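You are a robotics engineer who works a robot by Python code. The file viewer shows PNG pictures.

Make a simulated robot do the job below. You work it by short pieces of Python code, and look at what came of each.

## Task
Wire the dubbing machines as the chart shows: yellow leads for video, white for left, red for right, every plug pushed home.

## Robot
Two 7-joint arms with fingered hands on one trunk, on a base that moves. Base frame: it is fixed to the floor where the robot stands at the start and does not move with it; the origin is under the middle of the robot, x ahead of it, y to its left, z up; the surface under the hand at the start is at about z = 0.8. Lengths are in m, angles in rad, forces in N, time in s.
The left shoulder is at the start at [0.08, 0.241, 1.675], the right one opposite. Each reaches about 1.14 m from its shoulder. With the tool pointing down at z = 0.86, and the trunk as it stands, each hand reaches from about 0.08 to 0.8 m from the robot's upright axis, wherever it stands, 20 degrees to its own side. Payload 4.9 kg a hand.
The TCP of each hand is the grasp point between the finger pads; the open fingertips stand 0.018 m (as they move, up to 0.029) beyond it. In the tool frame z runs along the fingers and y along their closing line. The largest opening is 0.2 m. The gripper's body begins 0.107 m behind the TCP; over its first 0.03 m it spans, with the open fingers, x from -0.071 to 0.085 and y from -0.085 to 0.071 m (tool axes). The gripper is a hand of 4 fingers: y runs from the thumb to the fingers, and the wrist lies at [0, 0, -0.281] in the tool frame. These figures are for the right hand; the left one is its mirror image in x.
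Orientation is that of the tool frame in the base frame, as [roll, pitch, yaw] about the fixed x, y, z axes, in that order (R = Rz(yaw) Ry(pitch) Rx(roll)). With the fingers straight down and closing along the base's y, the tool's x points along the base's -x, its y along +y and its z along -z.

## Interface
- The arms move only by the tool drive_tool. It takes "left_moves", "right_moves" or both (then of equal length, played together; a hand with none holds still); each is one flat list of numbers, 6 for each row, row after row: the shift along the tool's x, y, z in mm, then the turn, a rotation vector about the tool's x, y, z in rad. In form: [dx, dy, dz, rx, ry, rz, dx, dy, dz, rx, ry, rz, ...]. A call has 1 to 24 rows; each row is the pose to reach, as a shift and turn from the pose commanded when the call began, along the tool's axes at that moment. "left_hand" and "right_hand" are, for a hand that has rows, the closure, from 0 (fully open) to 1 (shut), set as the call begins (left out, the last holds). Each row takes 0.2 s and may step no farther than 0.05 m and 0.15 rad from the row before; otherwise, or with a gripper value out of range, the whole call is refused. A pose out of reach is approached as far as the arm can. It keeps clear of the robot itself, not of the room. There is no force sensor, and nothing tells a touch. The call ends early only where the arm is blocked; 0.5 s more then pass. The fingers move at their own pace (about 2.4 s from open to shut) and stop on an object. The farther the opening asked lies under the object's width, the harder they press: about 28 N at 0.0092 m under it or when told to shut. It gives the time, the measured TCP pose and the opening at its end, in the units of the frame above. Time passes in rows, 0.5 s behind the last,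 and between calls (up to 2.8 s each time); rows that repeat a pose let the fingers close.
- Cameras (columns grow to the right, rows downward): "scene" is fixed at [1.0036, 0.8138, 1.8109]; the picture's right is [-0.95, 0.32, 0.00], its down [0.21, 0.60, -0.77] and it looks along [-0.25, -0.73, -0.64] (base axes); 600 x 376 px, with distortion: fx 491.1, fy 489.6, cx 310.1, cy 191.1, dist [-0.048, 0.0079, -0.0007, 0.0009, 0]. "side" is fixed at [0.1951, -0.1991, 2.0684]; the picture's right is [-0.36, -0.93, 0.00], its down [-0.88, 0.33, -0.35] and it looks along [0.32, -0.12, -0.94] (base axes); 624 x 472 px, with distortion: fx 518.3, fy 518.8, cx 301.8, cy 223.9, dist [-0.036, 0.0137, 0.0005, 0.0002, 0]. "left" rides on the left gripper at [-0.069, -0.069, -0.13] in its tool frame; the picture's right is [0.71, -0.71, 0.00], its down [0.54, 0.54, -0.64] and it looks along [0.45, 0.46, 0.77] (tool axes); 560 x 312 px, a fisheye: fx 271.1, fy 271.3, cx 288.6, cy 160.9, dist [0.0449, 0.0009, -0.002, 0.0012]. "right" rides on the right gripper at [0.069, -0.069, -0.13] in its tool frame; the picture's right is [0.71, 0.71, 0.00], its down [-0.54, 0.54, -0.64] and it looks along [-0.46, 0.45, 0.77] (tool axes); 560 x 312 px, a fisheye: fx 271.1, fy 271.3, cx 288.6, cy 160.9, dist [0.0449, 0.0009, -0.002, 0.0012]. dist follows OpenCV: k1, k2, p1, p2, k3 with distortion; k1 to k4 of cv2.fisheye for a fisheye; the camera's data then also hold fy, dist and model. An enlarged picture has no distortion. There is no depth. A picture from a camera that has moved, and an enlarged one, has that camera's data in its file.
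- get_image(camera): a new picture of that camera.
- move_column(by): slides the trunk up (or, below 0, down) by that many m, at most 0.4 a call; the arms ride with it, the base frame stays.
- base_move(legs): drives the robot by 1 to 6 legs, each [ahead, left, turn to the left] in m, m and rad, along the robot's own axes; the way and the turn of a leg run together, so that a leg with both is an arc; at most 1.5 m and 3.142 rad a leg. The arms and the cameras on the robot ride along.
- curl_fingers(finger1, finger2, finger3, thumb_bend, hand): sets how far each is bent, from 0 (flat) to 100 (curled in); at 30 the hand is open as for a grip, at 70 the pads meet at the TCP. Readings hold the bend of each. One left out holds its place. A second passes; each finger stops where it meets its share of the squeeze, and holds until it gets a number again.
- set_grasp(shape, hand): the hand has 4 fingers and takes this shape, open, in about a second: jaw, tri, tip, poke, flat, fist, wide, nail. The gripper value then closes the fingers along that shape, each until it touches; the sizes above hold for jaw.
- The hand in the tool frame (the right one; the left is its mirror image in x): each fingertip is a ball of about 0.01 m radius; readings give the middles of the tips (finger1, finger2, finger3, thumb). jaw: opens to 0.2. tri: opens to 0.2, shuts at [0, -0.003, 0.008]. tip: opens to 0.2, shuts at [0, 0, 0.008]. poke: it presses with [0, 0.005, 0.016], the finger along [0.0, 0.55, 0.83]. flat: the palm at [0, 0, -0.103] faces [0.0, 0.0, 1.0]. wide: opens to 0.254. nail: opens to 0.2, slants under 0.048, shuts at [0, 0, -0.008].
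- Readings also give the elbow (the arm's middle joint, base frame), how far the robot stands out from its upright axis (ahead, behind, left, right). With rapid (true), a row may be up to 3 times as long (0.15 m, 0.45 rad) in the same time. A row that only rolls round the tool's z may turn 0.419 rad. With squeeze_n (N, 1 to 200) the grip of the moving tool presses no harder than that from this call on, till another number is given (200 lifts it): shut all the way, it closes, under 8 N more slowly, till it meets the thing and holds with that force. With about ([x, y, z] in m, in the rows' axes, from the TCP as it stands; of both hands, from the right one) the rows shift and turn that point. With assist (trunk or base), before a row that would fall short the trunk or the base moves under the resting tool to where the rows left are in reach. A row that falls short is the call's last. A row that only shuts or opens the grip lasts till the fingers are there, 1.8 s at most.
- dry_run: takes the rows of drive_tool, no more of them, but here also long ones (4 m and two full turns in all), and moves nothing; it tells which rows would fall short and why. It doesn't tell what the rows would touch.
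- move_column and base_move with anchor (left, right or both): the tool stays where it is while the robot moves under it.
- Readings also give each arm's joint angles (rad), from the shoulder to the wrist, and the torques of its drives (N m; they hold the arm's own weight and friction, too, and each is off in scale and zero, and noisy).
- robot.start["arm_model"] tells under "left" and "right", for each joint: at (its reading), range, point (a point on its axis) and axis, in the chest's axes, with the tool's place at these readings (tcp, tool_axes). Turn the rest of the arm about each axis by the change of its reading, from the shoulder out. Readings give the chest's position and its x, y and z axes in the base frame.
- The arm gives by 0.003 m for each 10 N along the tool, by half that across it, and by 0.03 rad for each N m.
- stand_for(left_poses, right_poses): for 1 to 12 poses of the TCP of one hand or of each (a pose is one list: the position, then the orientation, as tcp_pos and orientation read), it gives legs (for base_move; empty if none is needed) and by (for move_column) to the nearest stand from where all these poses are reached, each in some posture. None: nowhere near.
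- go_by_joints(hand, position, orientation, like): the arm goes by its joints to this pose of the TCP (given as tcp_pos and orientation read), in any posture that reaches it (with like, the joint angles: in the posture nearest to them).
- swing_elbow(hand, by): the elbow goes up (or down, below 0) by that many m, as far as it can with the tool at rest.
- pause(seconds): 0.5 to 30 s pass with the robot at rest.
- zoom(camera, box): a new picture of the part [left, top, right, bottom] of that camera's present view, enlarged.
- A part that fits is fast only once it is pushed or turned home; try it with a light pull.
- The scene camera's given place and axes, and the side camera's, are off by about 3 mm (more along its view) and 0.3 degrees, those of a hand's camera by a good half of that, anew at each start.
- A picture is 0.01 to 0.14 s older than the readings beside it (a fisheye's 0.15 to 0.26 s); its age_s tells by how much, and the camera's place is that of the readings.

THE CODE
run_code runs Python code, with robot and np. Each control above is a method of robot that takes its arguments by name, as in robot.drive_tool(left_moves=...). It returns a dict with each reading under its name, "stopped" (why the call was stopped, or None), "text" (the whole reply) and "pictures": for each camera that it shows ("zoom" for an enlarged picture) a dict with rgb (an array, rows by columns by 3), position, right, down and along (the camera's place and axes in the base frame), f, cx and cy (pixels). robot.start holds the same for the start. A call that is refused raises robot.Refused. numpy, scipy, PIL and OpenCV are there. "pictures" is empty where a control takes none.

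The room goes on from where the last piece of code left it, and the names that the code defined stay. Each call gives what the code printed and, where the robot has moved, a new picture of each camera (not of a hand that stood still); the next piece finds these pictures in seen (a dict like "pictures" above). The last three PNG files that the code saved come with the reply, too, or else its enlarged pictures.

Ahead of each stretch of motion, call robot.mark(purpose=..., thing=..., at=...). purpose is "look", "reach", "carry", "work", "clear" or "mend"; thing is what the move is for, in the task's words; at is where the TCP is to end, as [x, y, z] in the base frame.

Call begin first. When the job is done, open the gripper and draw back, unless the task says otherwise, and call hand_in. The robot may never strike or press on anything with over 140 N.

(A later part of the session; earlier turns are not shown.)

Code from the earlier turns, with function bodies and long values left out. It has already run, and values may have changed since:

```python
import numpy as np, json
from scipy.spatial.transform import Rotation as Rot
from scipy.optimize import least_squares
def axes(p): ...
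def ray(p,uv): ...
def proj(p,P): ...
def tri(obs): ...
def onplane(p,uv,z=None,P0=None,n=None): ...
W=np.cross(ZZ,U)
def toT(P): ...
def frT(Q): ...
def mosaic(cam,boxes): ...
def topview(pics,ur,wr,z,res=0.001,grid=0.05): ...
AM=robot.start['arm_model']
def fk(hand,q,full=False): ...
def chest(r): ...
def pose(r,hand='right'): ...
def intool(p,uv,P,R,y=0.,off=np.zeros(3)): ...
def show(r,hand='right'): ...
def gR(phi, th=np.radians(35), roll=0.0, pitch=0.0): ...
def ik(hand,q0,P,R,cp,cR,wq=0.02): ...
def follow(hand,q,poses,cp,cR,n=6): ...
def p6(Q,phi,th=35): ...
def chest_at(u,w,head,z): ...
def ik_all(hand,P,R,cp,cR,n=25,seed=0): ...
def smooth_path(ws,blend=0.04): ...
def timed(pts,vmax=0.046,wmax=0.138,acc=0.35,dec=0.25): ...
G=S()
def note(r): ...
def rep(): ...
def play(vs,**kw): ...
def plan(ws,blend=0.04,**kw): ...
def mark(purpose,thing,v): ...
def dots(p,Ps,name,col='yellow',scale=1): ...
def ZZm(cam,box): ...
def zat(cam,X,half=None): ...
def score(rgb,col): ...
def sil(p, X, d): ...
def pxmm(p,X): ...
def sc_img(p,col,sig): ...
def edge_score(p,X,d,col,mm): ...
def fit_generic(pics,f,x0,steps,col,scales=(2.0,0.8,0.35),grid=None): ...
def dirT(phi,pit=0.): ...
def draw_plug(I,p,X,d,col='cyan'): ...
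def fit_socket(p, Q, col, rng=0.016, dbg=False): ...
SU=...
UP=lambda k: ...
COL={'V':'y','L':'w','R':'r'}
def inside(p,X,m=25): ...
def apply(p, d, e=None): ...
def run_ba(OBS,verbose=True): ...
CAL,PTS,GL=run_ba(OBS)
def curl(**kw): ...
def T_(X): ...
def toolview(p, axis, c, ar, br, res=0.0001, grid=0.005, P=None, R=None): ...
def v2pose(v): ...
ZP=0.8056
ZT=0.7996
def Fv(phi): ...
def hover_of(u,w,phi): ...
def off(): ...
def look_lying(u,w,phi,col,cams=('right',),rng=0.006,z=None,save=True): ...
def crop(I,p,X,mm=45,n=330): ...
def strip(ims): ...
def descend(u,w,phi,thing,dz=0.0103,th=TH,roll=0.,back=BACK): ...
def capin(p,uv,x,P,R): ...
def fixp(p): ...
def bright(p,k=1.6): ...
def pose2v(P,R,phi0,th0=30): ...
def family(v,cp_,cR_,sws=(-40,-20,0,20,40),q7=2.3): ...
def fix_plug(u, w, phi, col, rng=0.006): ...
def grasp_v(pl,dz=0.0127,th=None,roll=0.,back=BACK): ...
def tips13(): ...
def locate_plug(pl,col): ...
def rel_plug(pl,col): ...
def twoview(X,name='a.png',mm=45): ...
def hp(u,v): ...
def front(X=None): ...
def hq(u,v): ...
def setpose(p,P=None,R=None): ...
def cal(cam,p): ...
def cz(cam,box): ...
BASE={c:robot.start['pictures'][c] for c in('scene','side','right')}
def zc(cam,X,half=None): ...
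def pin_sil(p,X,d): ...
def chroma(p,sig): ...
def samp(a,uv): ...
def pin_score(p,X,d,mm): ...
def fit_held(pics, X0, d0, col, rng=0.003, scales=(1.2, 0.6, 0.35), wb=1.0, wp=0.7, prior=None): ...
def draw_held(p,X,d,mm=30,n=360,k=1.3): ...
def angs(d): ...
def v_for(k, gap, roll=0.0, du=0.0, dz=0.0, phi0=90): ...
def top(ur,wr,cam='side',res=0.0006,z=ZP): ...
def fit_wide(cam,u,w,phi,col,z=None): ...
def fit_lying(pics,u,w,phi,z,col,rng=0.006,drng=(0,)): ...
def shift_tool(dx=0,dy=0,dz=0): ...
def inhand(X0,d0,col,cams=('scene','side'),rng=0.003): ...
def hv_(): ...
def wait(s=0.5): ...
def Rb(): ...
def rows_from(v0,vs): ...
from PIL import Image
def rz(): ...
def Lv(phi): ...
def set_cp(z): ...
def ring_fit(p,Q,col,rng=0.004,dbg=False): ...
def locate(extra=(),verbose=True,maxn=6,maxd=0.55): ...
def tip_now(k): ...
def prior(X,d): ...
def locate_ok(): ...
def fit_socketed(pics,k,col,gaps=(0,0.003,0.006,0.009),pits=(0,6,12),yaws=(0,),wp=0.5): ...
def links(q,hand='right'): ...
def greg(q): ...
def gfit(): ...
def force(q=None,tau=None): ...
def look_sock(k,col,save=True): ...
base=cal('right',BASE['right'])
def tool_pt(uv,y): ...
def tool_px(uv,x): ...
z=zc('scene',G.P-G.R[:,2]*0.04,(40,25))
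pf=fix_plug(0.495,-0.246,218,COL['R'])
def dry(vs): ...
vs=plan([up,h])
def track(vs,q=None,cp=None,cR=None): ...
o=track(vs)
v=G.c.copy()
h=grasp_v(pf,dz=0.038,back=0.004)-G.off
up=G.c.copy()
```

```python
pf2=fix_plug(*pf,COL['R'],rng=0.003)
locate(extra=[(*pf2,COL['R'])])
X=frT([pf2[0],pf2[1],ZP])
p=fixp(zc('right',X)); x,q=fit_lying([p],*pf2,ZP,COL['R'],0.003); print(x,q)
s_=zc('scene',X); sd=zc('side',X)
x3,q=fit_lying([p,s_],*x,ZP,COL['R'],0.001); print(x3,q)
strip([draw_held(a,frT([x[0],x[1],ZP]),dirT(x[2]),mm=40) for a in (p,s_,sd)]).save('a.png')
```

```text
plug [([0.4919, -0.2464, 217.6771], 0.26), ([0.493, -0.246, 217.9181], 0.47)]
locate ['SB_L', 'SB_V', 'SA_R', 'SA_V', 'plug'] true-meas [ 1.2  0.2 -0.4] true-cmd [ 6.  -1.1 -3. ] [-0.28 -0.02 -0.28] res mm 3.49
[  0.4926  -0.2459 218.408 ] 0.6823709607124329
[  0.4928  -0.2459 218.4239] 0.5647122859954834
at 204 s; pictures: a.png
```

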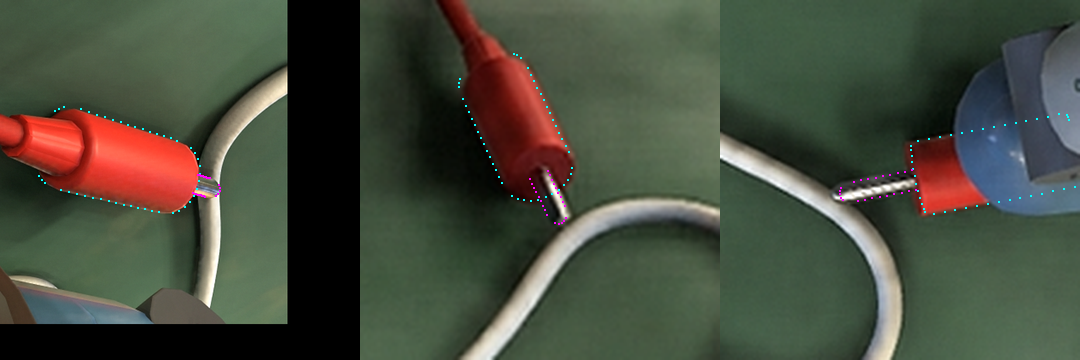

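```python
def locate(extra=(),verbose=True,maxn=6,maxd=0.55):
    base=cal('right',BASE['right']);obs=[];cand=[]
    for k in SU:
        if k in G.used: continue
        X=frT(PTS[k]);v=X-base['position']
        if inside(base,X,12) and v@W/np.linalg.norm(v)>0.22 and np.linalg.norm(v)<maxd: cand.append((np.linalg.norm(v),k))
    for _,k in sorted(cand)[:12]:
        if len(obs)>=maxn: break
        X=frT(PTS[k]);p=zc('right',X)
        Qn,uv,q=ring_fit(p,PTS[k],k[-1],rng=0.005)
        if q>0.33 and samp_ok(p,Qn,k[-1]): obs.append((p,uv,X,k))
    for (u,w,ph,col) in extra:
        X=frT([u,w,ZP])
        if not inside(base,X,15): continue
        p=zc('right',X);x,q=fit_lying([p],u,w,ph,ZP,col,0.004)
        if q>0.36: obs.append((p,proj(p,frT([x[0],x[1],ZP]))[0],X,'plug'))
    def res(e):
        Re=Rot.from_rotvec(e[3:]).as_matrix();out=[e[:3]/0.0009,e[3:]/0.002]
        for p,uv,X,k in obs:
            Xl=G.P+Re.T@(X-G.P-e[:3]);dist=(Xl-p['position'])@p['along']
            out.append((proj(p,Xl)[0]-uv)*dist/p['f']/0.00025)
        return np.concatenate(out)
    while True:
        s=least_squares(res,np.zeros(6),x_scale=0.001,loss='soft_l1',f_scale=2);e=s.x
        rr=np.linalg.norm(s.fun[6:].reshape(-1,2),axis=1)*0.25
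        if len(rr) and rr.max()>1.0: obs.pop(int(rr.argmax()))
        else: break
    G.tP=G.P+e[:3];G.tR=Rot.from_rotvec(e[3:]).as_matrix()@G.R;G.t=pose2v(G.tP,G.tR,G.c[3]);G.e=e;G.obs=obs
    if verbose: print('locate',[o[3] for o in obs],'true-meas',np.round((G.t-G.m)[:3]*1000,1),'true-cmd',np.round((G.t-G.c)[:3]*1000,1),np.round((G.t-G.c)[3:],2),'res mm',np.round(rr.max(),2) if obs else None)
    return G.t
def samp_ok(p,Q,col):
    a=np.linspace(0,2*np.pi,24,endpoint=False);uv=proj(p,frT(np.c_[Q[0]+0.0068*np.cos(a),np.full(24,Q[1]),Q[2]+0.0068*np.sin(a)]))
    h,w=p['rgb'].shape[:2];uv=np.clip(uv,0,[w-1,h-1]).astype(int);c=p['rgb'][uv[:,1],uv[:,0]].astype(float)+3
    ok={'R':c[:,0]>1.7*np.maximum(c[:,1],c[:,2]),'V':np.minimum(c[:,0],c[:,1])>1.6*c[:,2],'L':(c.min(1)>60)&(c.max(1)<1.3*c.min(1))}[col]
    return ok.mean()>0.3
def rep():
    r=G.r; a,b=tips13()
    print('t',r['clock'],r['stopped'] or '','| cmd',np.round(G.c[:3],4),np.round(G.c[3:],1),'| m-c',np.round((G.m-G.c)[:3]*1000,1),'| r,z,x,y',np.round(np.array([*rz(),(a[1]+b[1])/2])*1000,1),'| F',np.round(force(),1))
def curl(b):
    r=robot.curl_fingers(hand='right',finger1=b,finger3=b); note(r); print('curl',b,end=' '); rep(); return r
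set_cp(-0.006); locate(extra=[(*pf2,COL['R'])])
p=fixp(zc('right',X)); pf,q=fit_lying([p],*pf2,ZP,COL['R'],0.003); print(pf,q)
tg=grasp_v(pf,dz=0.0088,back=0.004); cmd=tg-(G.t-G.c)
mid=cmd.copy(); mid[2]+=0.02
mark('reach','red lead, second plug',cmd)
curl(100); t1,r1=G.r['clock'],rz()[0]
play(plan([mid],vmax=0.008),squeeze_n=4); t2,r2=G.r['clock'],rz()[0]
r=robot.pause(seconds=0.5); note(r); rep(); t3,r3=G.r['clock'],rz()[0]
sp=max((r2-r3)/(t3-t2),0.004); print('speed',sp)
T=(r3-0.0195)/sp-0.35; n=int(np.clip(round(T/0.2),2,24)); print('rows',n)
ss=np.linspace(0,1,n+1)[1:]
play([mid+(cmd-mid)*s for s in ss])
strip([hv_(),front()]).save('a.png')
```

```text
locate ['SB_L', 'SB_V', 'plug'] true-meas [2.1 0.4 0.1] true-cmd [ 6.9 -0.9 -2.4] [-0.07 -0.16 -0.01] res mm 0.19
[  0.4927  -0.246  218.7088] 0.6906499266624451
curl 100 t 205.0  | cmd [ 0.4919 -0.2416  0.841 ] [217.3  38.    0. ] | m-c [ 4.7 -1.1 -2.7] | r,z,x,y [60.  14.1  0.1 -0. ] | F [0.3 0.2 0.7]
t 206.5  | cmd [ 0.4889 -0.2426  0.8308] [218.8  38.2   0. ] | m-c [ 5.4 -1.1 -1.8] | r,z,x,y [38.3  9.8  0.   0. ] | F [0.4 0.4 0.8]
t 207.0  | cmd [ 0.4889 -0.2426  0.8308] [218.8  38.2   0. ] | m-c [ 5.4 -1.1 -1.7] | r,z,x,y [32.1  9.5  0.1  0. ] | F [0.6 0.3 1.1]
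speed 0.012499999999999983
rows 3
t 208.0  | cmd [ 0.4889 -0.2426  0.8108] [218.8  38.2   0. ] | m-c [6.6 0.5 4.5] | r,z,x,y [24.2  4.3  0.2  6. ] | F [ -0.   -0.5 -17.5]
at 208 s; pictures: scene, right, side, a.png
```

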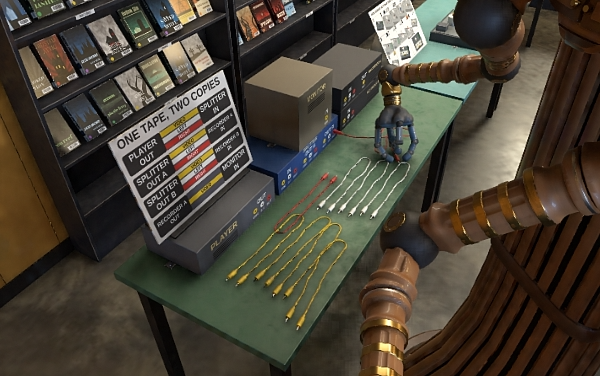

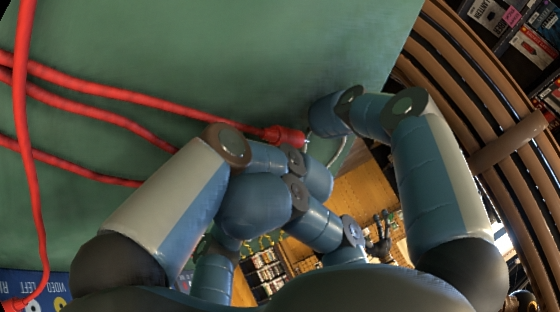

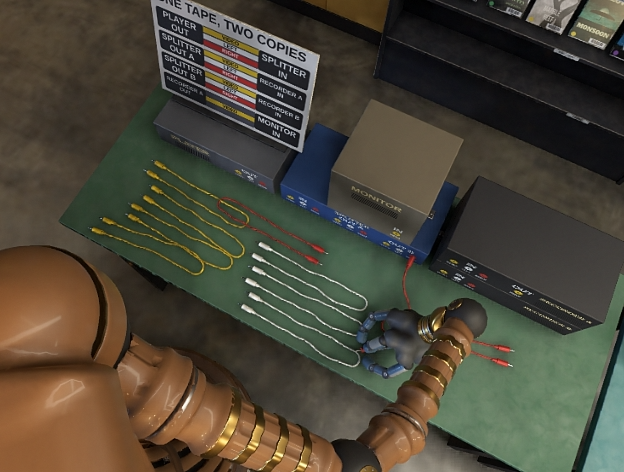

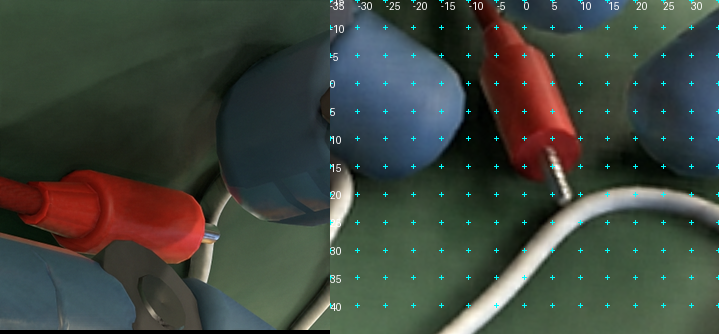

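```python
mid=cmd.copy(); mid[2]+=0.026
mark('mend','red lead, second plug',mid)
play(plan([mid],vmax=0.015),squeeze_n=200)
curl(100)
v=mid.copy(); v[2]-=0.006
play([v],squeeze_n=1)
locate(extra=[(*pf,COL['R'])])
p=fixp(zc('right',X)); x,q=fit_lying([p],*pf,ZP,COL['R'],0.003); print(x,q)
strip([hv_(),front()]).save('a.png')
```

```text
t 209.5  | cmd [ 0.4889 -0.2426  0.8368] [218.8  38.2   0. ] | m-c [ 4.4 -1.1 -0.9] | r,z,x,y [24.6  6.4 -0.4  1. ] | F [0.3 0.5 1.4]
curl 100 t 210.5  | cmd [ 0.4889 -0.2426  0.8368] [218.8  38.2   0. ] | m-c [ 4.3 -1.1 -1.1] | r,z,x,y [ 6.9 -3.8 -1.2 -0. ] | F [0.3 0.2 0.6]
t 211.2  | cmd [ 0.4889 -0.2426  0.8308] [218.8  38.2   0. ] | m-c [ 4.7 -1.  -1.9] | r,z,x,y [ 7.7 -2.6 -1.3 -0.3] | F [0.7 0.7 1.2]
locate ['SB_L', 'SB_V', 'plug'] true-meas [ 0.5  0.1 -0.4] true-cmd [ 5.2 -0.9 -2.3] [ 0.05 -0.15 -0.21] res mm 0.16
[  0.4922  -0.2461 218.5229] 0.42863228917121887
at 211 s; pictures: scene, right, side, a.png
```

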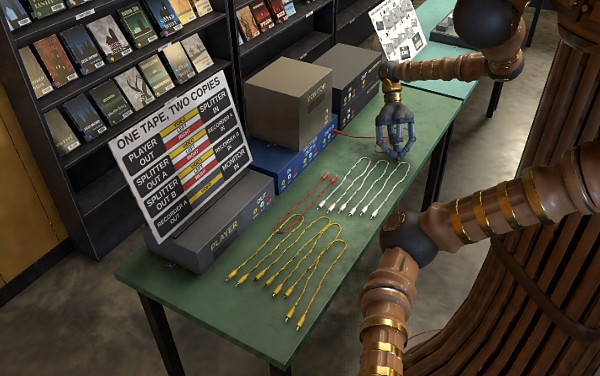

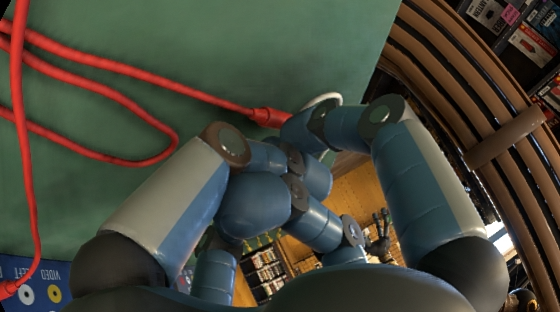

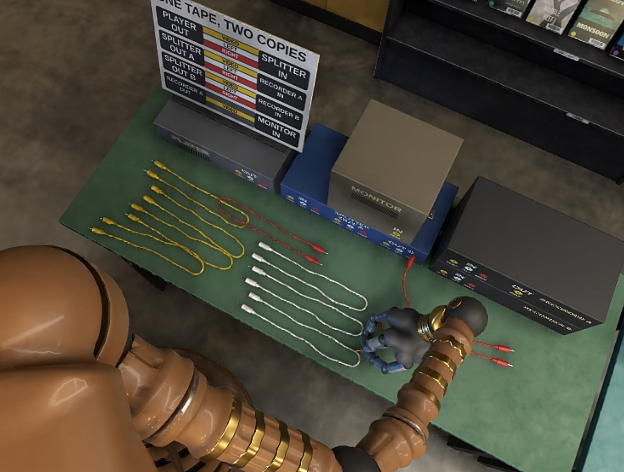

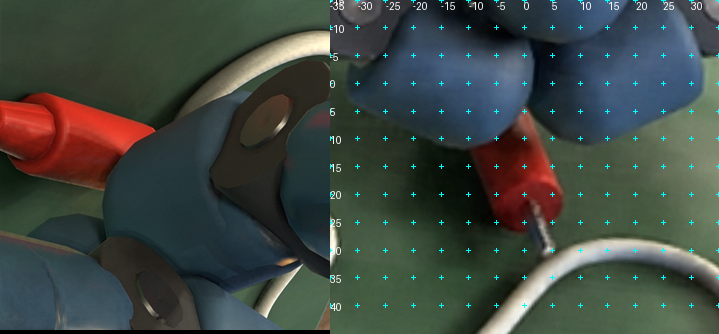

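```python
def wait(s=0.5):
    r=robot.pause(seconds=s); note(r); rep(); return r
curl(100)
z0=rz()[1]
wait(0.5)
print(G.r['right_fingertips'])
Image.new('RGB',(8,8)).save('a.png')
```

```text
curl 100 t 212.2  | cmd [ 0.4889 -0.2426  0.8308] [218.8  38.2   0. ] | m-c [ 4.9 -1.1 -1.7] | r,z,x,y [ 8.6 -2.1 -0.6  0.4] | F [0.4 0.2 0.8]
t 212.7  | cmd [ 0.4889 -0.2426  0.8308] [218.8  38.2   0. ] | m-c [ 4.9 -1.1 -1.7] | r,z,x,y [ 8.6 -2.1 -0.6  0.4] | F [0.5 0.5 1. ]
[[0.0079, 0.0006, -0.002], [-0.0005, -0.0228, -0.066], [-0.0092, 0.0001, -0.0022], [-0.0003, 0.0201, -0.0219]]
at 213 s; pictures: scene, side, a.png
```

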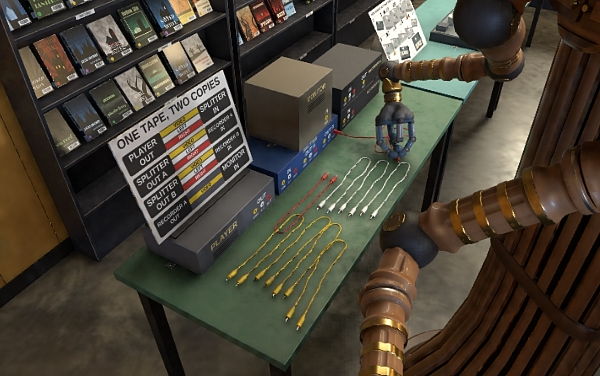

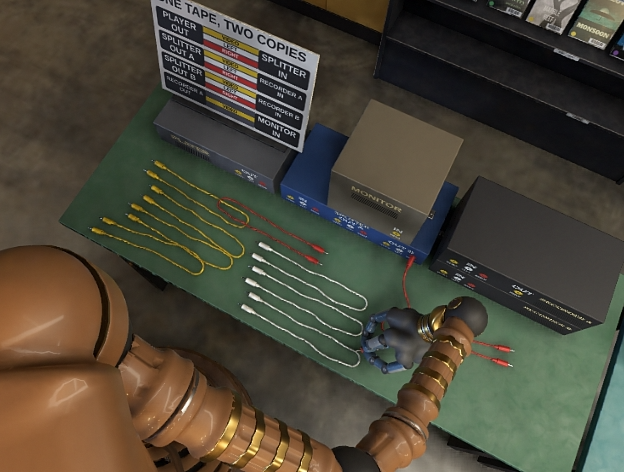

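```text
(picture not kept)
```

```python
import linecache
ks=[k for k in linecache.cache if k.startswith('code')]
print(ks[-40:])
hits=[k for k in ks if 'squeeze_n=3' in ''.join(linecache.cache[k][2]) or 'finger1=35' in ''.join(linecache.cache[k][2])]
print(hits)
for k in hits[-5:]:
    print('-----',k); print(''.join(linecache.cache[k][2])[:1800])
Image.new('RGB',(8,8)).save('a.png')
```

```text
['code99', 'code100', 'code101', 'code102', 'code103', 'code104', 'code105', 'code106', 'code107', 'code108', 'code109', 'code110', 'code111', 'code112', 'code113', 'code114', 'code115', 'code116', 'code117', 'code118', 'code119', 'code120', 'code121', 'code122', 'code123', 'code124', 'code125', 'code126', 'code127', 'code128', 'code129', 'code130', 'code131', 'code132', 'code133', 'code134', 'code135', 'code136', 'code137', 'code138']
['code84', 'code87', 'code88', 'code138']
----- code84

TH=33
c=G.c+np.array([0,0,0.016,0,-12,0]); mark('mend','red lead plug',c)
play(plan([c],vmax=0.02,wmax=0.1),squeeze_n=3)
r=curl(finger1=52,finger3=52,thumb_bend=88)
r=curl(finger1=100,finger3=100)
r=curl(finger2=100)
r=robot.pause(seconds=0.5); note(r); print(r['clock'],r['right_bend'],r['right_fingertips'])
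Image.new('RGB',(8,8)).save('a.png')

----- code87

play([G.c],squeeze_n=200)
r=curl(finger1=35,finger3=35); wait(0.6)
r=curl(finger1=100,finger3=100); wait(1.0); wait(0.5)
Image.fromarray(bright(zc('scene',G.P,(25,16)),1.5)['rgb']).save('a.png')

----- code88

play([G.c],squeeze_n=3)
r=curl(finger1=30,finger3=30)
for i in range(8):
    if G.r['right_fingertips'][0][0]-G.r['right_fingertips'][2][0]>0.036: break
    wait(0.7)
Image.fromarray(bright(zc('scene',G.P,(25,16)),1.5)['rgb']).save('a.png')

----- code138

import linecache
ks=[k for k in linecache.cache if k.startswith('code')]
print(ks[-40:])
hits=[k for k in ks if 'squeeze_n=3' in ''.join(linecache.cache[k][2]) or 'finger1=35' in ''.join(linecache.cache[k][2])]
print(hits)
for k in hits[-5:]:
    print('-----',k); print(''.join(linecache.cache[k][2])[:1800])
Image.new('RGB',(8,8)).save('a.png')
at 213 s; pictures: a.png
```

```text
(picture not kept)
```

```python
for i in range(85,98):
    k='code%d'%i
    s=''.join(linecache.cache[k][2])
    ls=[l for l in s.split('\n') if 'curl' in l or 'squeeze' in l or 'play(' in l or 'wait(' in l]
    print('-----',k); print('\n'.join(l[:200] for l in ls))
Image.new('RGB',(8,8)).save('a.png')
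```

```text
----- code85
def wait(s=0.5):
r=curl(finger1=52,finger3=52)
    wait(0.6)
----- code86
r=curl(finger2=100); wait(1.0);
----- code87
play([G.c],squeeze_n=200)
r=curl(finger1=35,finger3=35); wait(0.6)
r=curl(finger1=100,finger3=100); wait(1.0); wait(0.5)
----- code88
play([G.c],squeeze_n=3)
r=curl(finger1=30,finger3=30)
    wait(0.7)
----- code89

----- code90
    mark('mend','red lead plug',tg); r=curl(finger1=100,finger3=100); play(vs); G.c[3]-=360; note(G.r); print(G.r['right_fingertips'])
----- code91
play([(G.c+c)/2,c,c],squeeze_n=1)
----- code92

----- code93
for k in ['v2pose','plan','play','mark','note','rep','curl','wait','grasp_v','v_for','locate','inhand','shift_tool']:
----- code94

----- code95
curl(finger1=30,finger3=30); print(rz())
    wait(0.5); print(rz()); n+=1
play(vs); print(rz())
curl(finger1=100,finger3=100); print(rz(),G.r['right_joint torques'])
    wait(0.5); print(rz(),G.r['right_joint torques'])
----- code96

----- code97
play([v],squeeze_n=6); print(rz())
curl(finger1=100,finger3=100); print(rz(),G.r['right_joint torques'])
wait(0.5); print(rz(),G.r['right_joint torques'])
at 213 s; pictures: a.png
```

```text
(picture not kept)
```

```python
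play([G.c.copy()],squeeze_n=200)
curl(100)
for i in range(3):
    z0=rz()[1]
    if z0<-0.009: break
    wait(0.5)
    if abs(rz()[1]-z0)<0.0003: break
print(G.r['right_fingertips'])
Image.new('RGB',(8,8)).save('a.png')
```

```text
t 213.4  | cmd [ 0.4889 -0.2426  0.8308] [218.8  38.2   0. ] | m-c [ 4.9 -1.1 -1.7] | r,z,x,y [ 6.8 -3.3 -1.1  0.1] | F [0.4 0.4 0.7]
curl 100 t 214.7  | cmd [ 0.4889 -0.2426  0.8308] [218.8  38.2   0. ] | m-c [ 4.9 -1.1 -1.7] | r,z,x,y [ 7.6 -2.7 -0.9  0.3] | F [0.2 0.2 0.6]
t 215.2  | cmd [ 0.4889 -0.2426  0.8308] [218.8  38.2   0. ] | m-c [ 4.9 -1.1 -1.7] | r,z,x,y [ 7.6 -2.7 -0.9  0.3] | F [0.4 0.3 0.8]
[[0.0067, 0.0002, -0.0036], [-0.0003, -0.0241, -0.065], [-0.0085, 0.0004, -0.0018], [-0.0004, 0.0202, -0.0242]]
at 215 s; pictures: scene, side, a.png
```

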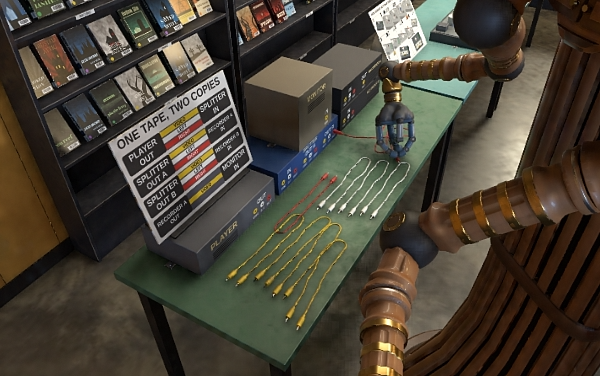

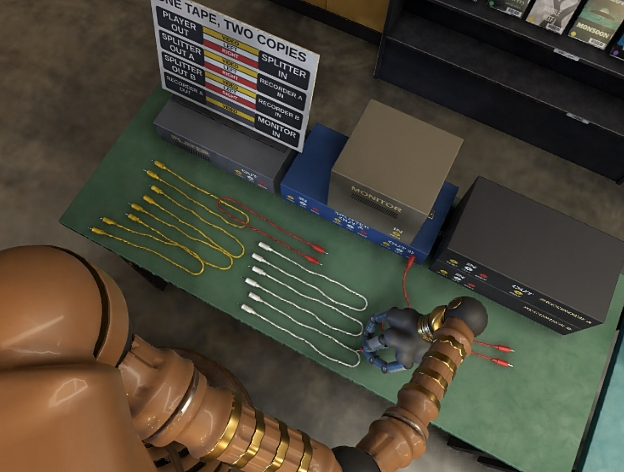

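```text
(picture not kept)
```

```python
curl(45)
curl(100)
wait(0.5)
if rz()[0]>0.012: wait(0.5)
print(G.r['right_fingertips'])
Image.new('RGB',(8,8)).save('a.png')
```

```text
curl 45 t 216.5  | cmd [ 0.4889 -0.2426  0.8308] [218.8  38.2   0. ] | m-c [ 4.9 -1.1 -1.7] | r,z,x,y [39.4  7.6 -1.9 -0.2] | F [0.5 0.4 0.9]
curl 100 t 217.8  | cmd [ 0.4889 -0.2426  0.8308] [218.8  38.2   0. ] | m-c [ 4.9 -1.1 -1.7] | r,z,x,y [ 7.4 -8.3 -0.7 -0.2] | F [0.2 0.2 0.7]
t 218.3  | cmd [ 0.4889 -0.2426  0.8308] [218.8  38.2   0. ] | m-c [ 4.9 -1.1 -1.7] | r,z,x,y [ 7.3 -9.7 -0.8  0.8] | F [0.4 0.3 0.7]
[[0.0065, 0.0011, -0.0097], [-0.0003, -0.0241, -0.065], [-0.0081, 0.0005, -0.0097], [0.0001, 0.0196, -0.0223]]
at 218 s; pictures: scene, right, side, a.png
```

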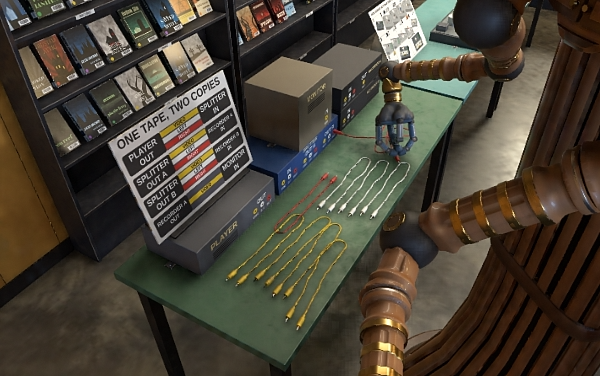

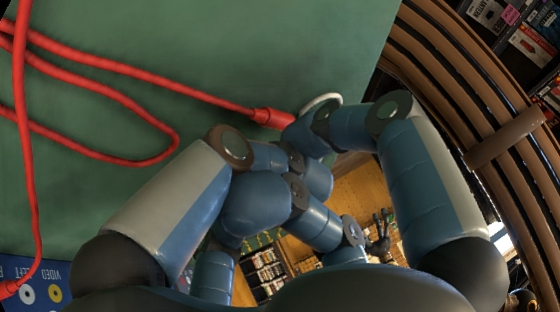

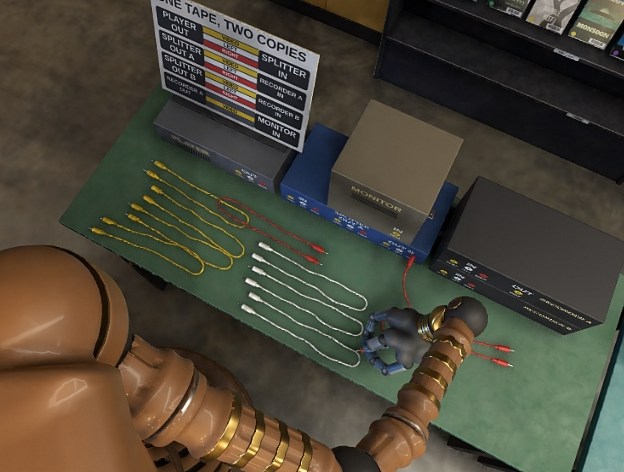

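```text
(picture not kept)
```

```python
pf=np.array([0.4925,-0.2460,218.6])
locate(extra=[(*pf,COL['R'])])
tg=grasp_v(pf,dz=0.0100,back=0.004); cmd=tg-(G.t-G.c)
low=cmd.copy(); low[2]+=0.012
mark('reach','red lead, second plug',cmd)
play([(G.c+low)/2,low],squeeze_n=1)
curl(30)
play([low+(cmd-low)*0.7,cmd])
r1=rz()
wait(0.5)
strip([hv_(),front()]).save('a.png')
```

```text
locate ['SB_L', 'SB_V'] true-meas [0.3 0.2 0.2] true-cmd [ 5.2 -0.9 -1.5] [-0.12 -0.1  -0.13] res mm 0.07
t 219.2  | cmd [ 0.4904 -0.2426  0.8231] [218.7  38.1   0.1] | m-c [ 5.3 -1.8 -1.9] | r,z,x,y [ 8.8 -7.8 -1.   0.2] | F [0.7 0.4 0.7]
curl 30 t 220.7  | cmd [ 0.4904 -0.2426  0.8231] [218.7  38.1   0.1] | m-c [ 4.9 -1.9 -2. ] | r,z,x,y [13.2 -4.8  0.5  0.2] | F [0.2 0.2 0.4]
t 221.9  | cmd [ 0.4904 -0.2426  0.8111] [218.7  38.1   0.1] | m-c [ 5.4 -1.   0.7] | r,z,x,y [17.4 -4.2  0.2  1.8] | F [ 0.7  0.2 -6.1]
t 222.6  | cmd [ 0.4904 -0.2426  0.8111] [218.7  38.1   0.1] | m-c [ 5.6 -0.7  0.2] | r,z,x,y [17.  -3.9  0.6  2.2] | F [ 0.5 -0.4 -6.1]
at 223 s; pictures: scene, right, side, a.png
```

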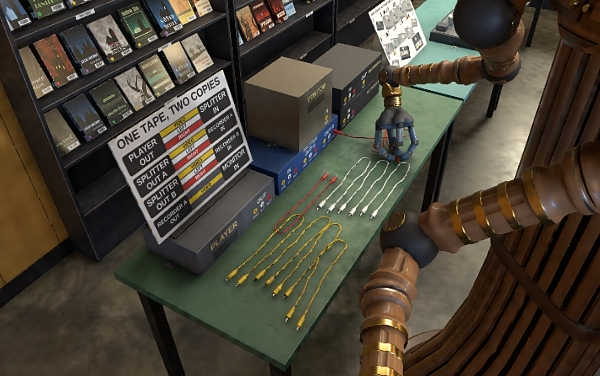

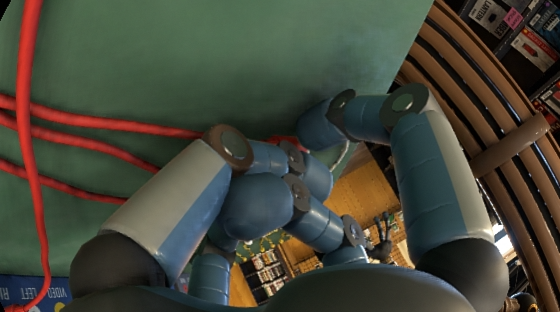

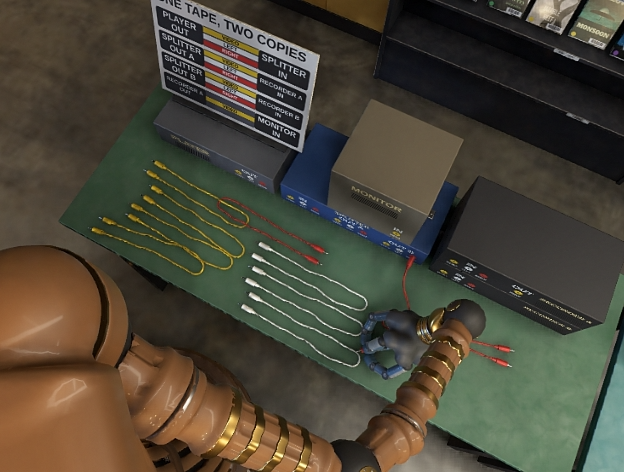

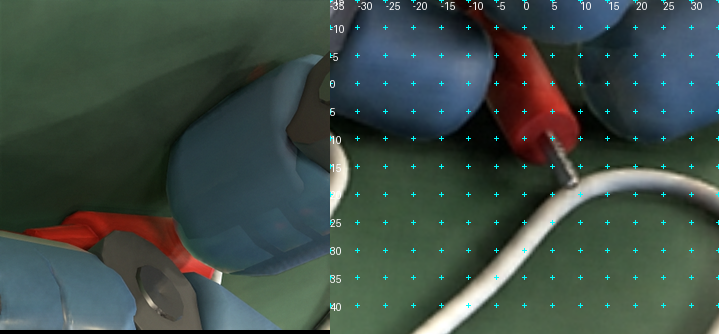

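```python
locate()
pics=[fixp(zc('right',X)),zc('scene',X)]
x,q=fit_lying(pics[1:],*pf,ZP,COL['R'],0.002); print(x,q)
def tipsT():
    return [toT(G.tP+G.tR@np.array(t))-[0,0,ZT] for t in tips13()]
a,b=tipsT(); print(a,b); m=(a+b)/2
print('lateral (left +)',(m-np.r_[pf[:2],0])@Lv(pf[2])*1000,'along',(m-np.r_[pf[:2],0])@Fv(pf[2])*1000)
strip([draw_held(p,frT([pf[0],pf[1],ZP]),dirT(pf[2]),mm=40) for p in pics]).save('a.png')
```

```text
locate [] true-meas [0. 0. 0.] true-cmd [ 5.6 -0.7  0.2] [ 0.07 -0.02 -0.24] res mm None
[  0.4911  -0.2466 224.6899] 0.31563496589660645
[ 0.5043 -0.2592  0.0116] [ 0.4837 -0.2322  0.0112]
lateral (left +) 0.7088823337585607 along -1.3494266593135564
at 223 s; pictures: a.png
```

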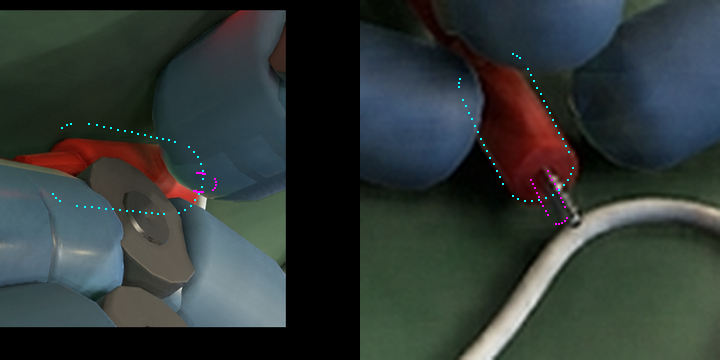

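```python
curl(100)
v=G.c.copy(); v[2]+=0.0012
play([v],squeeze_n=200)
if rz()[0]>0.0128: curl(100)
if rz()[0]>0.0132: curl(100)
strip([hv_(),front()]).save('a.png')
```

```text
curl 100 t 223.5  | cmd [ 0.4904 -0.2426  0.8111] [218.7  38.1   0.1] | m-c [ 6.  -1.3  0.5] | r,z,x,y [16.2 -4.  -0.   2.1] | F [ 0.1  0.2 -3.9]
t 224.2  | cmd [ 0.4904 -0.2426  0.8123] [218.7  38.1   0.1] | m-c [ 5.9 -0.9 -0.4] | r,z,x,y [16.2 -4.  -0.   2.1] | F [-0.2  0.9 -2.3]
curl 100 t 225.5  | cmd [ 0.4904 -0.2426  0.8123] [218.7  38.1   0.1] | m-c [ 5.6 -0.2  1.2] | r,z,x,y [13.  -3.1 -0.1  1.4] | F [ 0.7  0.2 -6.8]
at 225 s; pictures: scene, side, a.png
```

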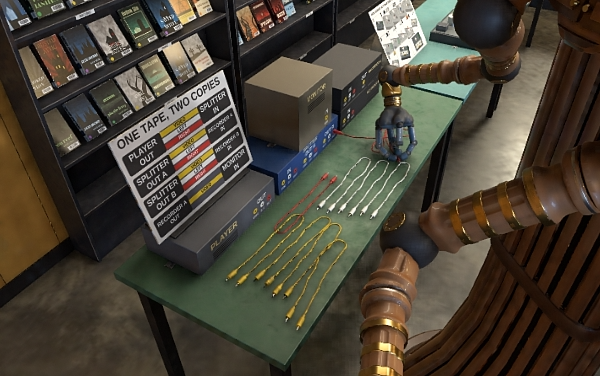

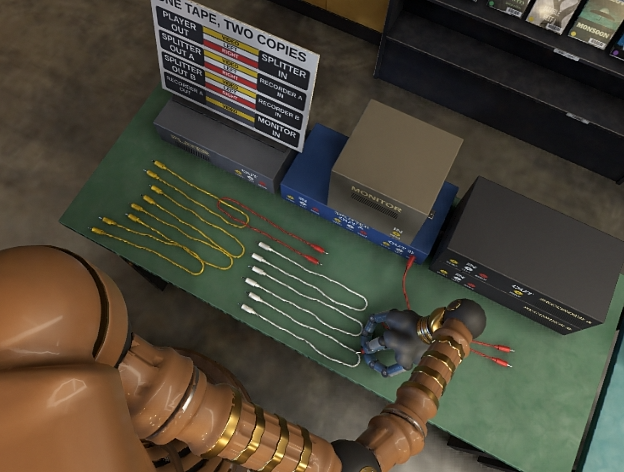

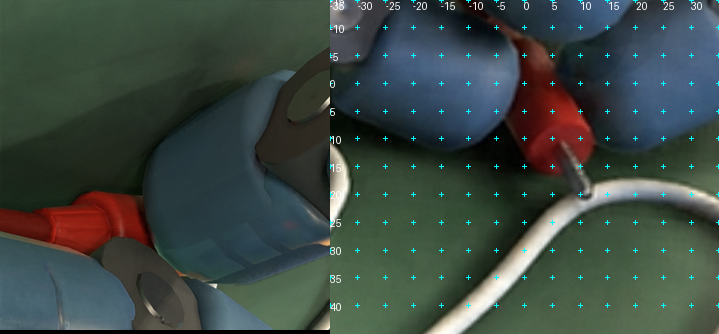

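```python
curl(100)
v=G.c.copy(); v[2]+=0.035
mark('carry','red lead, second plug',v)
play(plan([v],vmax=0.01))
strip([hv_(),front()]).save('a.png')
```

```text
curl 100 t 226.4  | cmd [ 0.4904 -0.2426  0.8123] [218.7  38.1   0.1] | m-c [ 6.  -0.1  1.6] | r,z,x,y [11.6 -2.1  0.4  2. ] | F [-0.4 -0.3 -8.1]
t 228.2  | cmd [ 0.4904 -0.2426  0.8473] [218.7  38.1   0.1] | m-c [ 5.5 -1.1 -1.1] | r,z,x,y [11.  -1.7 -0.7 -0.6] | F [0.2 0.2 1.2]
at 228 s; pictures: scene, right, side, a.png
```

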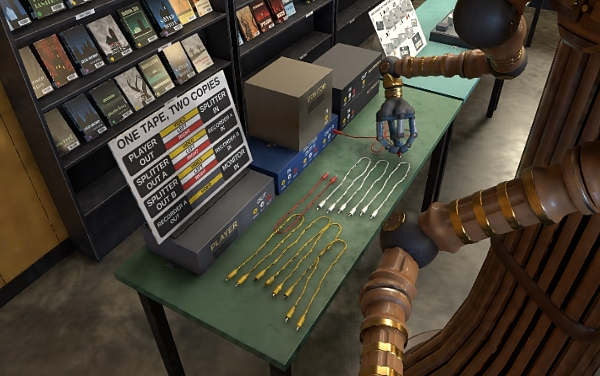

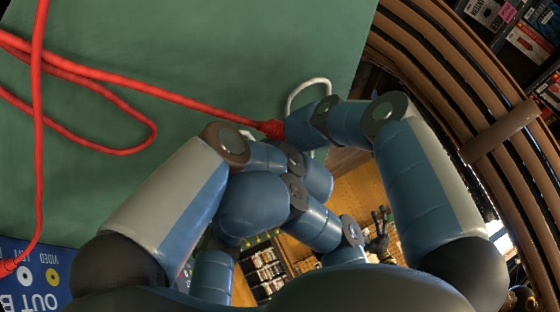

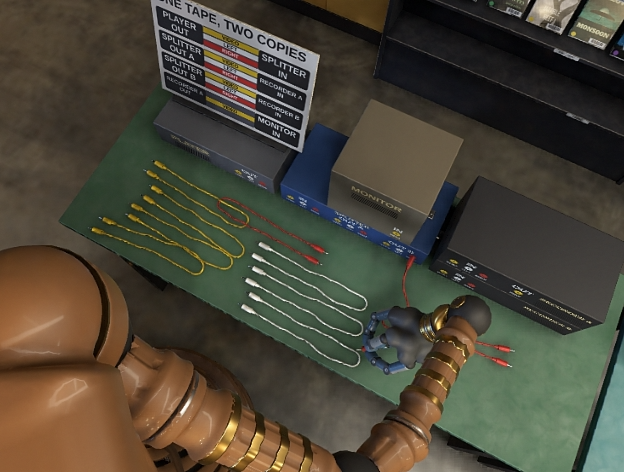

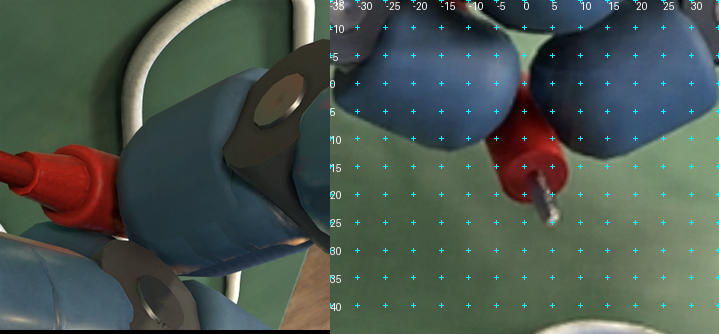

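```python
def measure_held(col,Xt0=None,dt0=None,cams=('scene','side'),rng=0.0015,save='a.png',loc=True):
    if loc: locate()
    Xt0=G.Xt if Xt0 is None else np.array(Xt0); dt0=G.dt if dt0 is None else np.array(dt0)/np.linalg.norm(dt0)
    X0=G.tP+G.tR@Xt0; d0=G.tR@dt0
    pics=[fixp(zc('right',X0-d0*0.008))]+[zc(c,X0+d0*0.018,(25,15.7) if c=='scene' else (26,19.7)) for c in cams]
    xm=rz()[2]
    def prior(X,d):
        xt=G.tR.T@(X-G.tP); dt=G.tR.T@d
        return 0.01*((xt[0]-xm)/0.001)**2+0.005*(dt[0]/0.035)**2
    Xh,dh,q=fit_held(pics,X0,d0,col,rng=rng,prior=prior)
    G.Xt=G.tR.T@(Xh-G.tP); G.dt=G.tR.T@dh
    rel=G.Xt-np.array([0,0,rz()[1]]); up=np.cross(G.dt,[1,0,0])*-1
    print('plug',np.round(toT(Xh),4),angs(dh),'tool',np.round(G.Xt*1000,1),np.round(G.dt,3),'ahead of balls %.1f below %.1f'%(rel@G.dt*1000,abs(rel@np.cross(G.dt,[1,0,0]))*1000),[(round(float(a),2),round(float(b),2)) for a,b in q])
    if save: strip([draw_held(p,Xh-dh*(0.016 if i==0 else 0)*0,dh,mm=45 if i==0 else 35,n=420,k=1.5) for i,p in enumerate(pics)]).save(save)
    return Xh,dh,pics
Xh,dh,pics=measure_held(COL['R'],[0,-0.004,0.009],[0,0.788,0.616],rng=0.003)
```

```text
locate ['SB_L', 'SB_V'] true-meas [ 0.2 -0.1 -0.8] true-cmd [ 5.7 -1.2 -1.9] [-0.05 -0.06 -0.25] res mm 0.08
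plug [ 0.4917 -0.2477  0.8312] [217.    1.1] tool [ 0.2 -4.2  8.8] [-0.029  0.799  0.601] ahead of balls 3.0 below 10.9 [(0.21, 0.02), (0.23, 0.38), (0.12, 0.45)]
at 228 s; pictures: a.png
```

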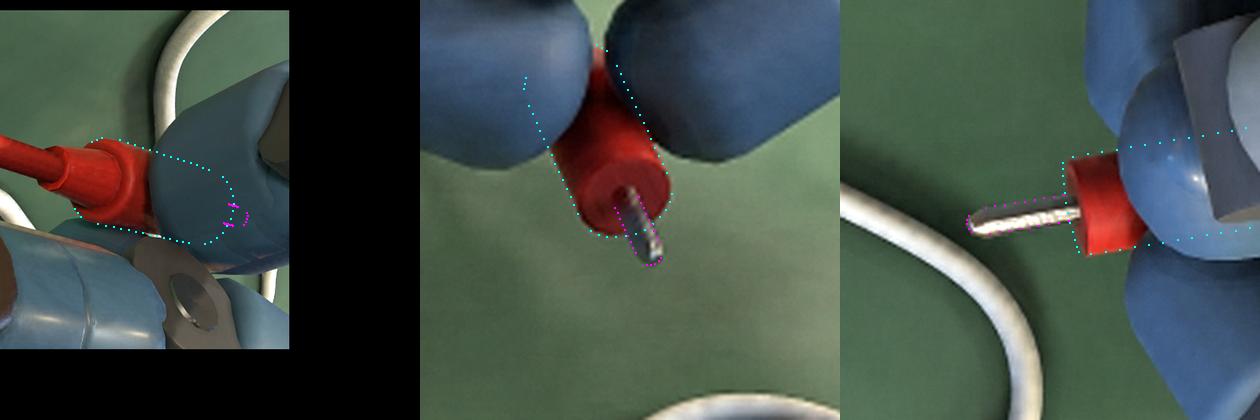

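```python
G.off=np.array([0.0052,-0.0012,-0.0017,0,0,0])
def pre_insert(k,gap=0.008,roll=0.): return v_for(k,gap,roll)-G.off
e=pre_insert('RB_R')
w1=np.array([0.505,-0.16,0.87,170,38,0]); w2=np.array([0.60,-0.085,0.862,105,38,0]); w3=e.copy(); w3[1]-=0.012
vs=plan([w1,w2,w3,e],blend=0.05,vmax=0.03,wmax=0.125); print(len(vs),e)
if dry(vs):
    mark('carry','red lead, second plug, to recorder B IN right',e)
    play(vs)
    Xh,dh,pics=measure_held(COL['R'],cams=('scene',))
    tip_now('RB_R')
```

```text
22 [ 0.6459 -0.0343  0.8516 91.6671 36.9312  0.    ]
every row is in reach
t 233.0  | cmd [ 0.6459 -0.0343  0.8516] [91.7 36.9  0. ] | m-c [ 4.7 -0.8 -0.9] | r,z,x,y [11.3 -1.6 -0.4 -0.4] | F [0.4 0.1 0.2]
locate ['RA_V', 'RA_R', 'RB_V'] true-meas [ 1.1 -0.  -1. ] true-cmd [ 5.8 -0.9 -1.9] [ 0.15  0.27 -0.09] res mm 0.23
plug [ 0.6522 -0.0307  0.8308] [90.6 14.8] tool [-0.6 -7.8 11.7] [-0.022  0.924  0.381] ahead of balls -2.1 below 15.3 [(0.0, 0.03), (0.0, 0.05)]
tip-socket mm [ 1.2 -9.6  2.1] [90.6 14.8]
at 236 s; pictures: scene, right, side, a.png
```

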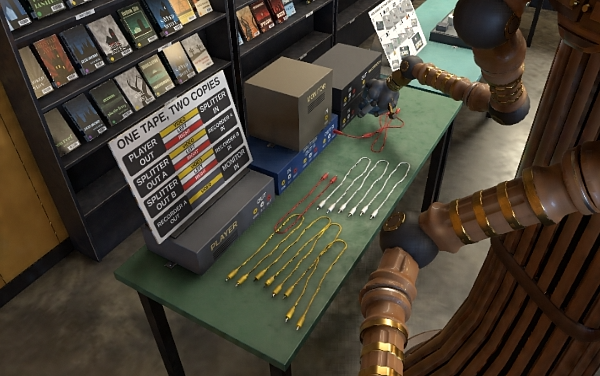

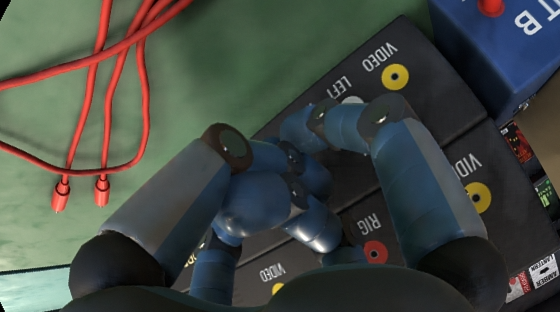

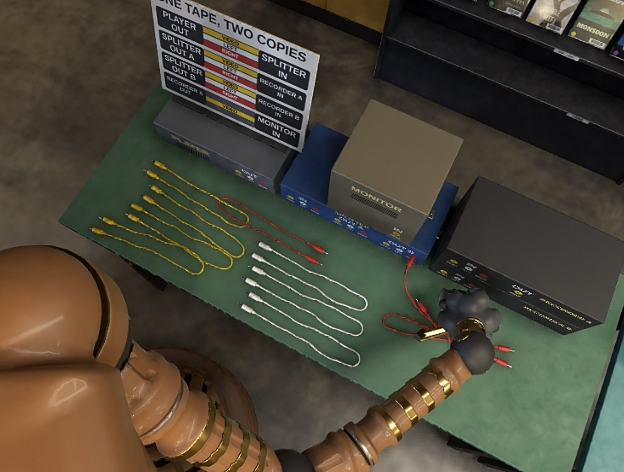

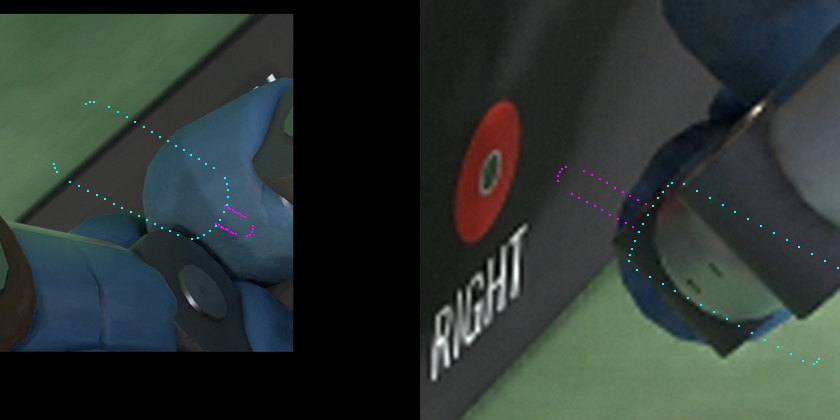

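```python
top((0.42,0.86),(-0.30,0.02),'side',res=0.0005).save('a.png')
top((0.42,0.86),(-0.30,0.02),'scene',res=0.0005).save('b.png')
```

```text
at 236 s; pictures: a.png, b.png
```

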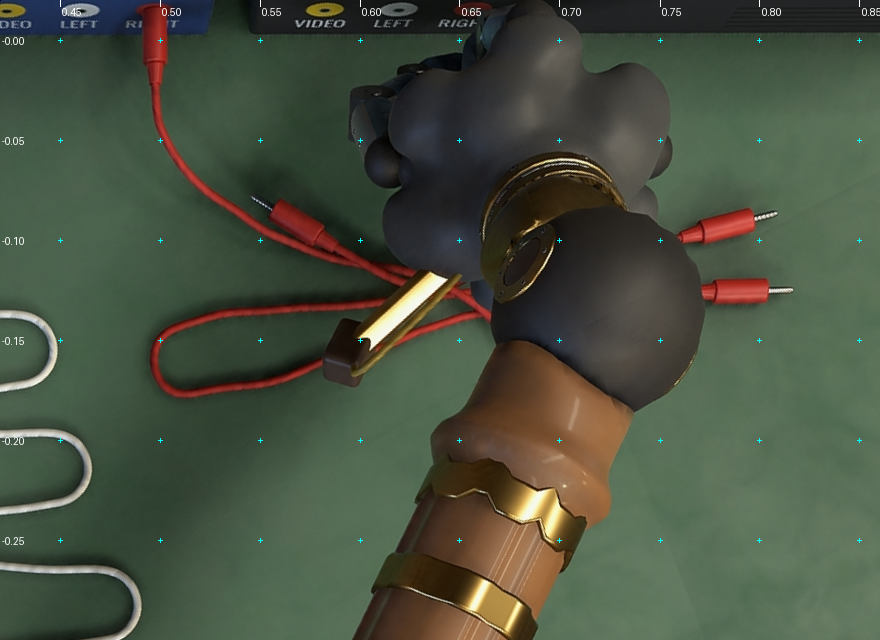

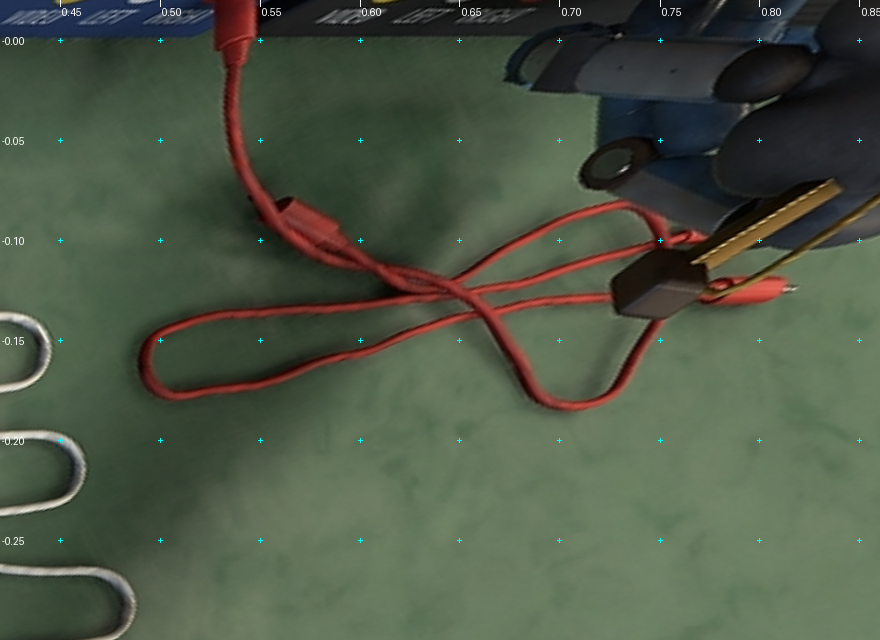

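```python
pf=fix_plug(0.568,-0.091,147,COL['R'],rng=0.003)
h=grasp_v(pf,dz=0.042,back=0.004)-G.off
w1=G.c.copy(); w1[:3]+=[-0.02,-0.04,0.005]; w1[3]=105
vs=plan([w1,h]); 
if dry(vs):
    mark('mend','red lead, second plug, pick up again',h)
    curl(56)
    play(vs)
    locate(extra=[(*pf,COL['R'])])
    X=frT([pf[0],pf[1],ZP]); p=fixp(zc('right',X)); x,q=fit_lying([p],*pf,ZP,COL['R'],0.003); print(x,q)
    pics=[fixp(zc('right',X,(60,60))),zc('scene',X,(25,15.7)),zc('side',X,(26,19.7))]
    strip([draw_held(a,frT([x[0],x[1],ZP]),dirT(x[2]),mm=70,n=450) for a in pics]).save('a.png')
```

```text
plug [([0.568, -0.091, 148.105], 0.56), ([0.5719, -0.0938, 140.1708], 0.45)]
every row is in reach
curl 56 t 237.1  | cmd [ 0.6459 -0.0343  0.8516] [91.7 36.9  0. ] | m-c [ 4.7 -0.9 -1. ] | r,z,x,y [41.8  8.8 -0.9 -0. ] | F [-0.  -0.3  0.2]
t 239.8  | cmd [ 0.5674 -0.093   0.8433] [145.4  38.    0. ] | m-c [ 5.4 -0.7 -1.4] | r,z,x,y [44.6  7.8  0.3 -0.2] | F [-0.   0.   0.4]
locate ['SB_L', 'M_V', 'SB_V', 'SA_R', 'SI_L', 'plug'] true-meas [ 0.5 -0.7 -0.3] true-cmd [ 5.9 -1.4 -1.7] [ 0.21  0.52 -0.03] res mm 0.57
[  0.5691  -0.0919 148.57  ] 0.4234630763530731
at 240 s; pictures: scene, right, side, a.png
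```

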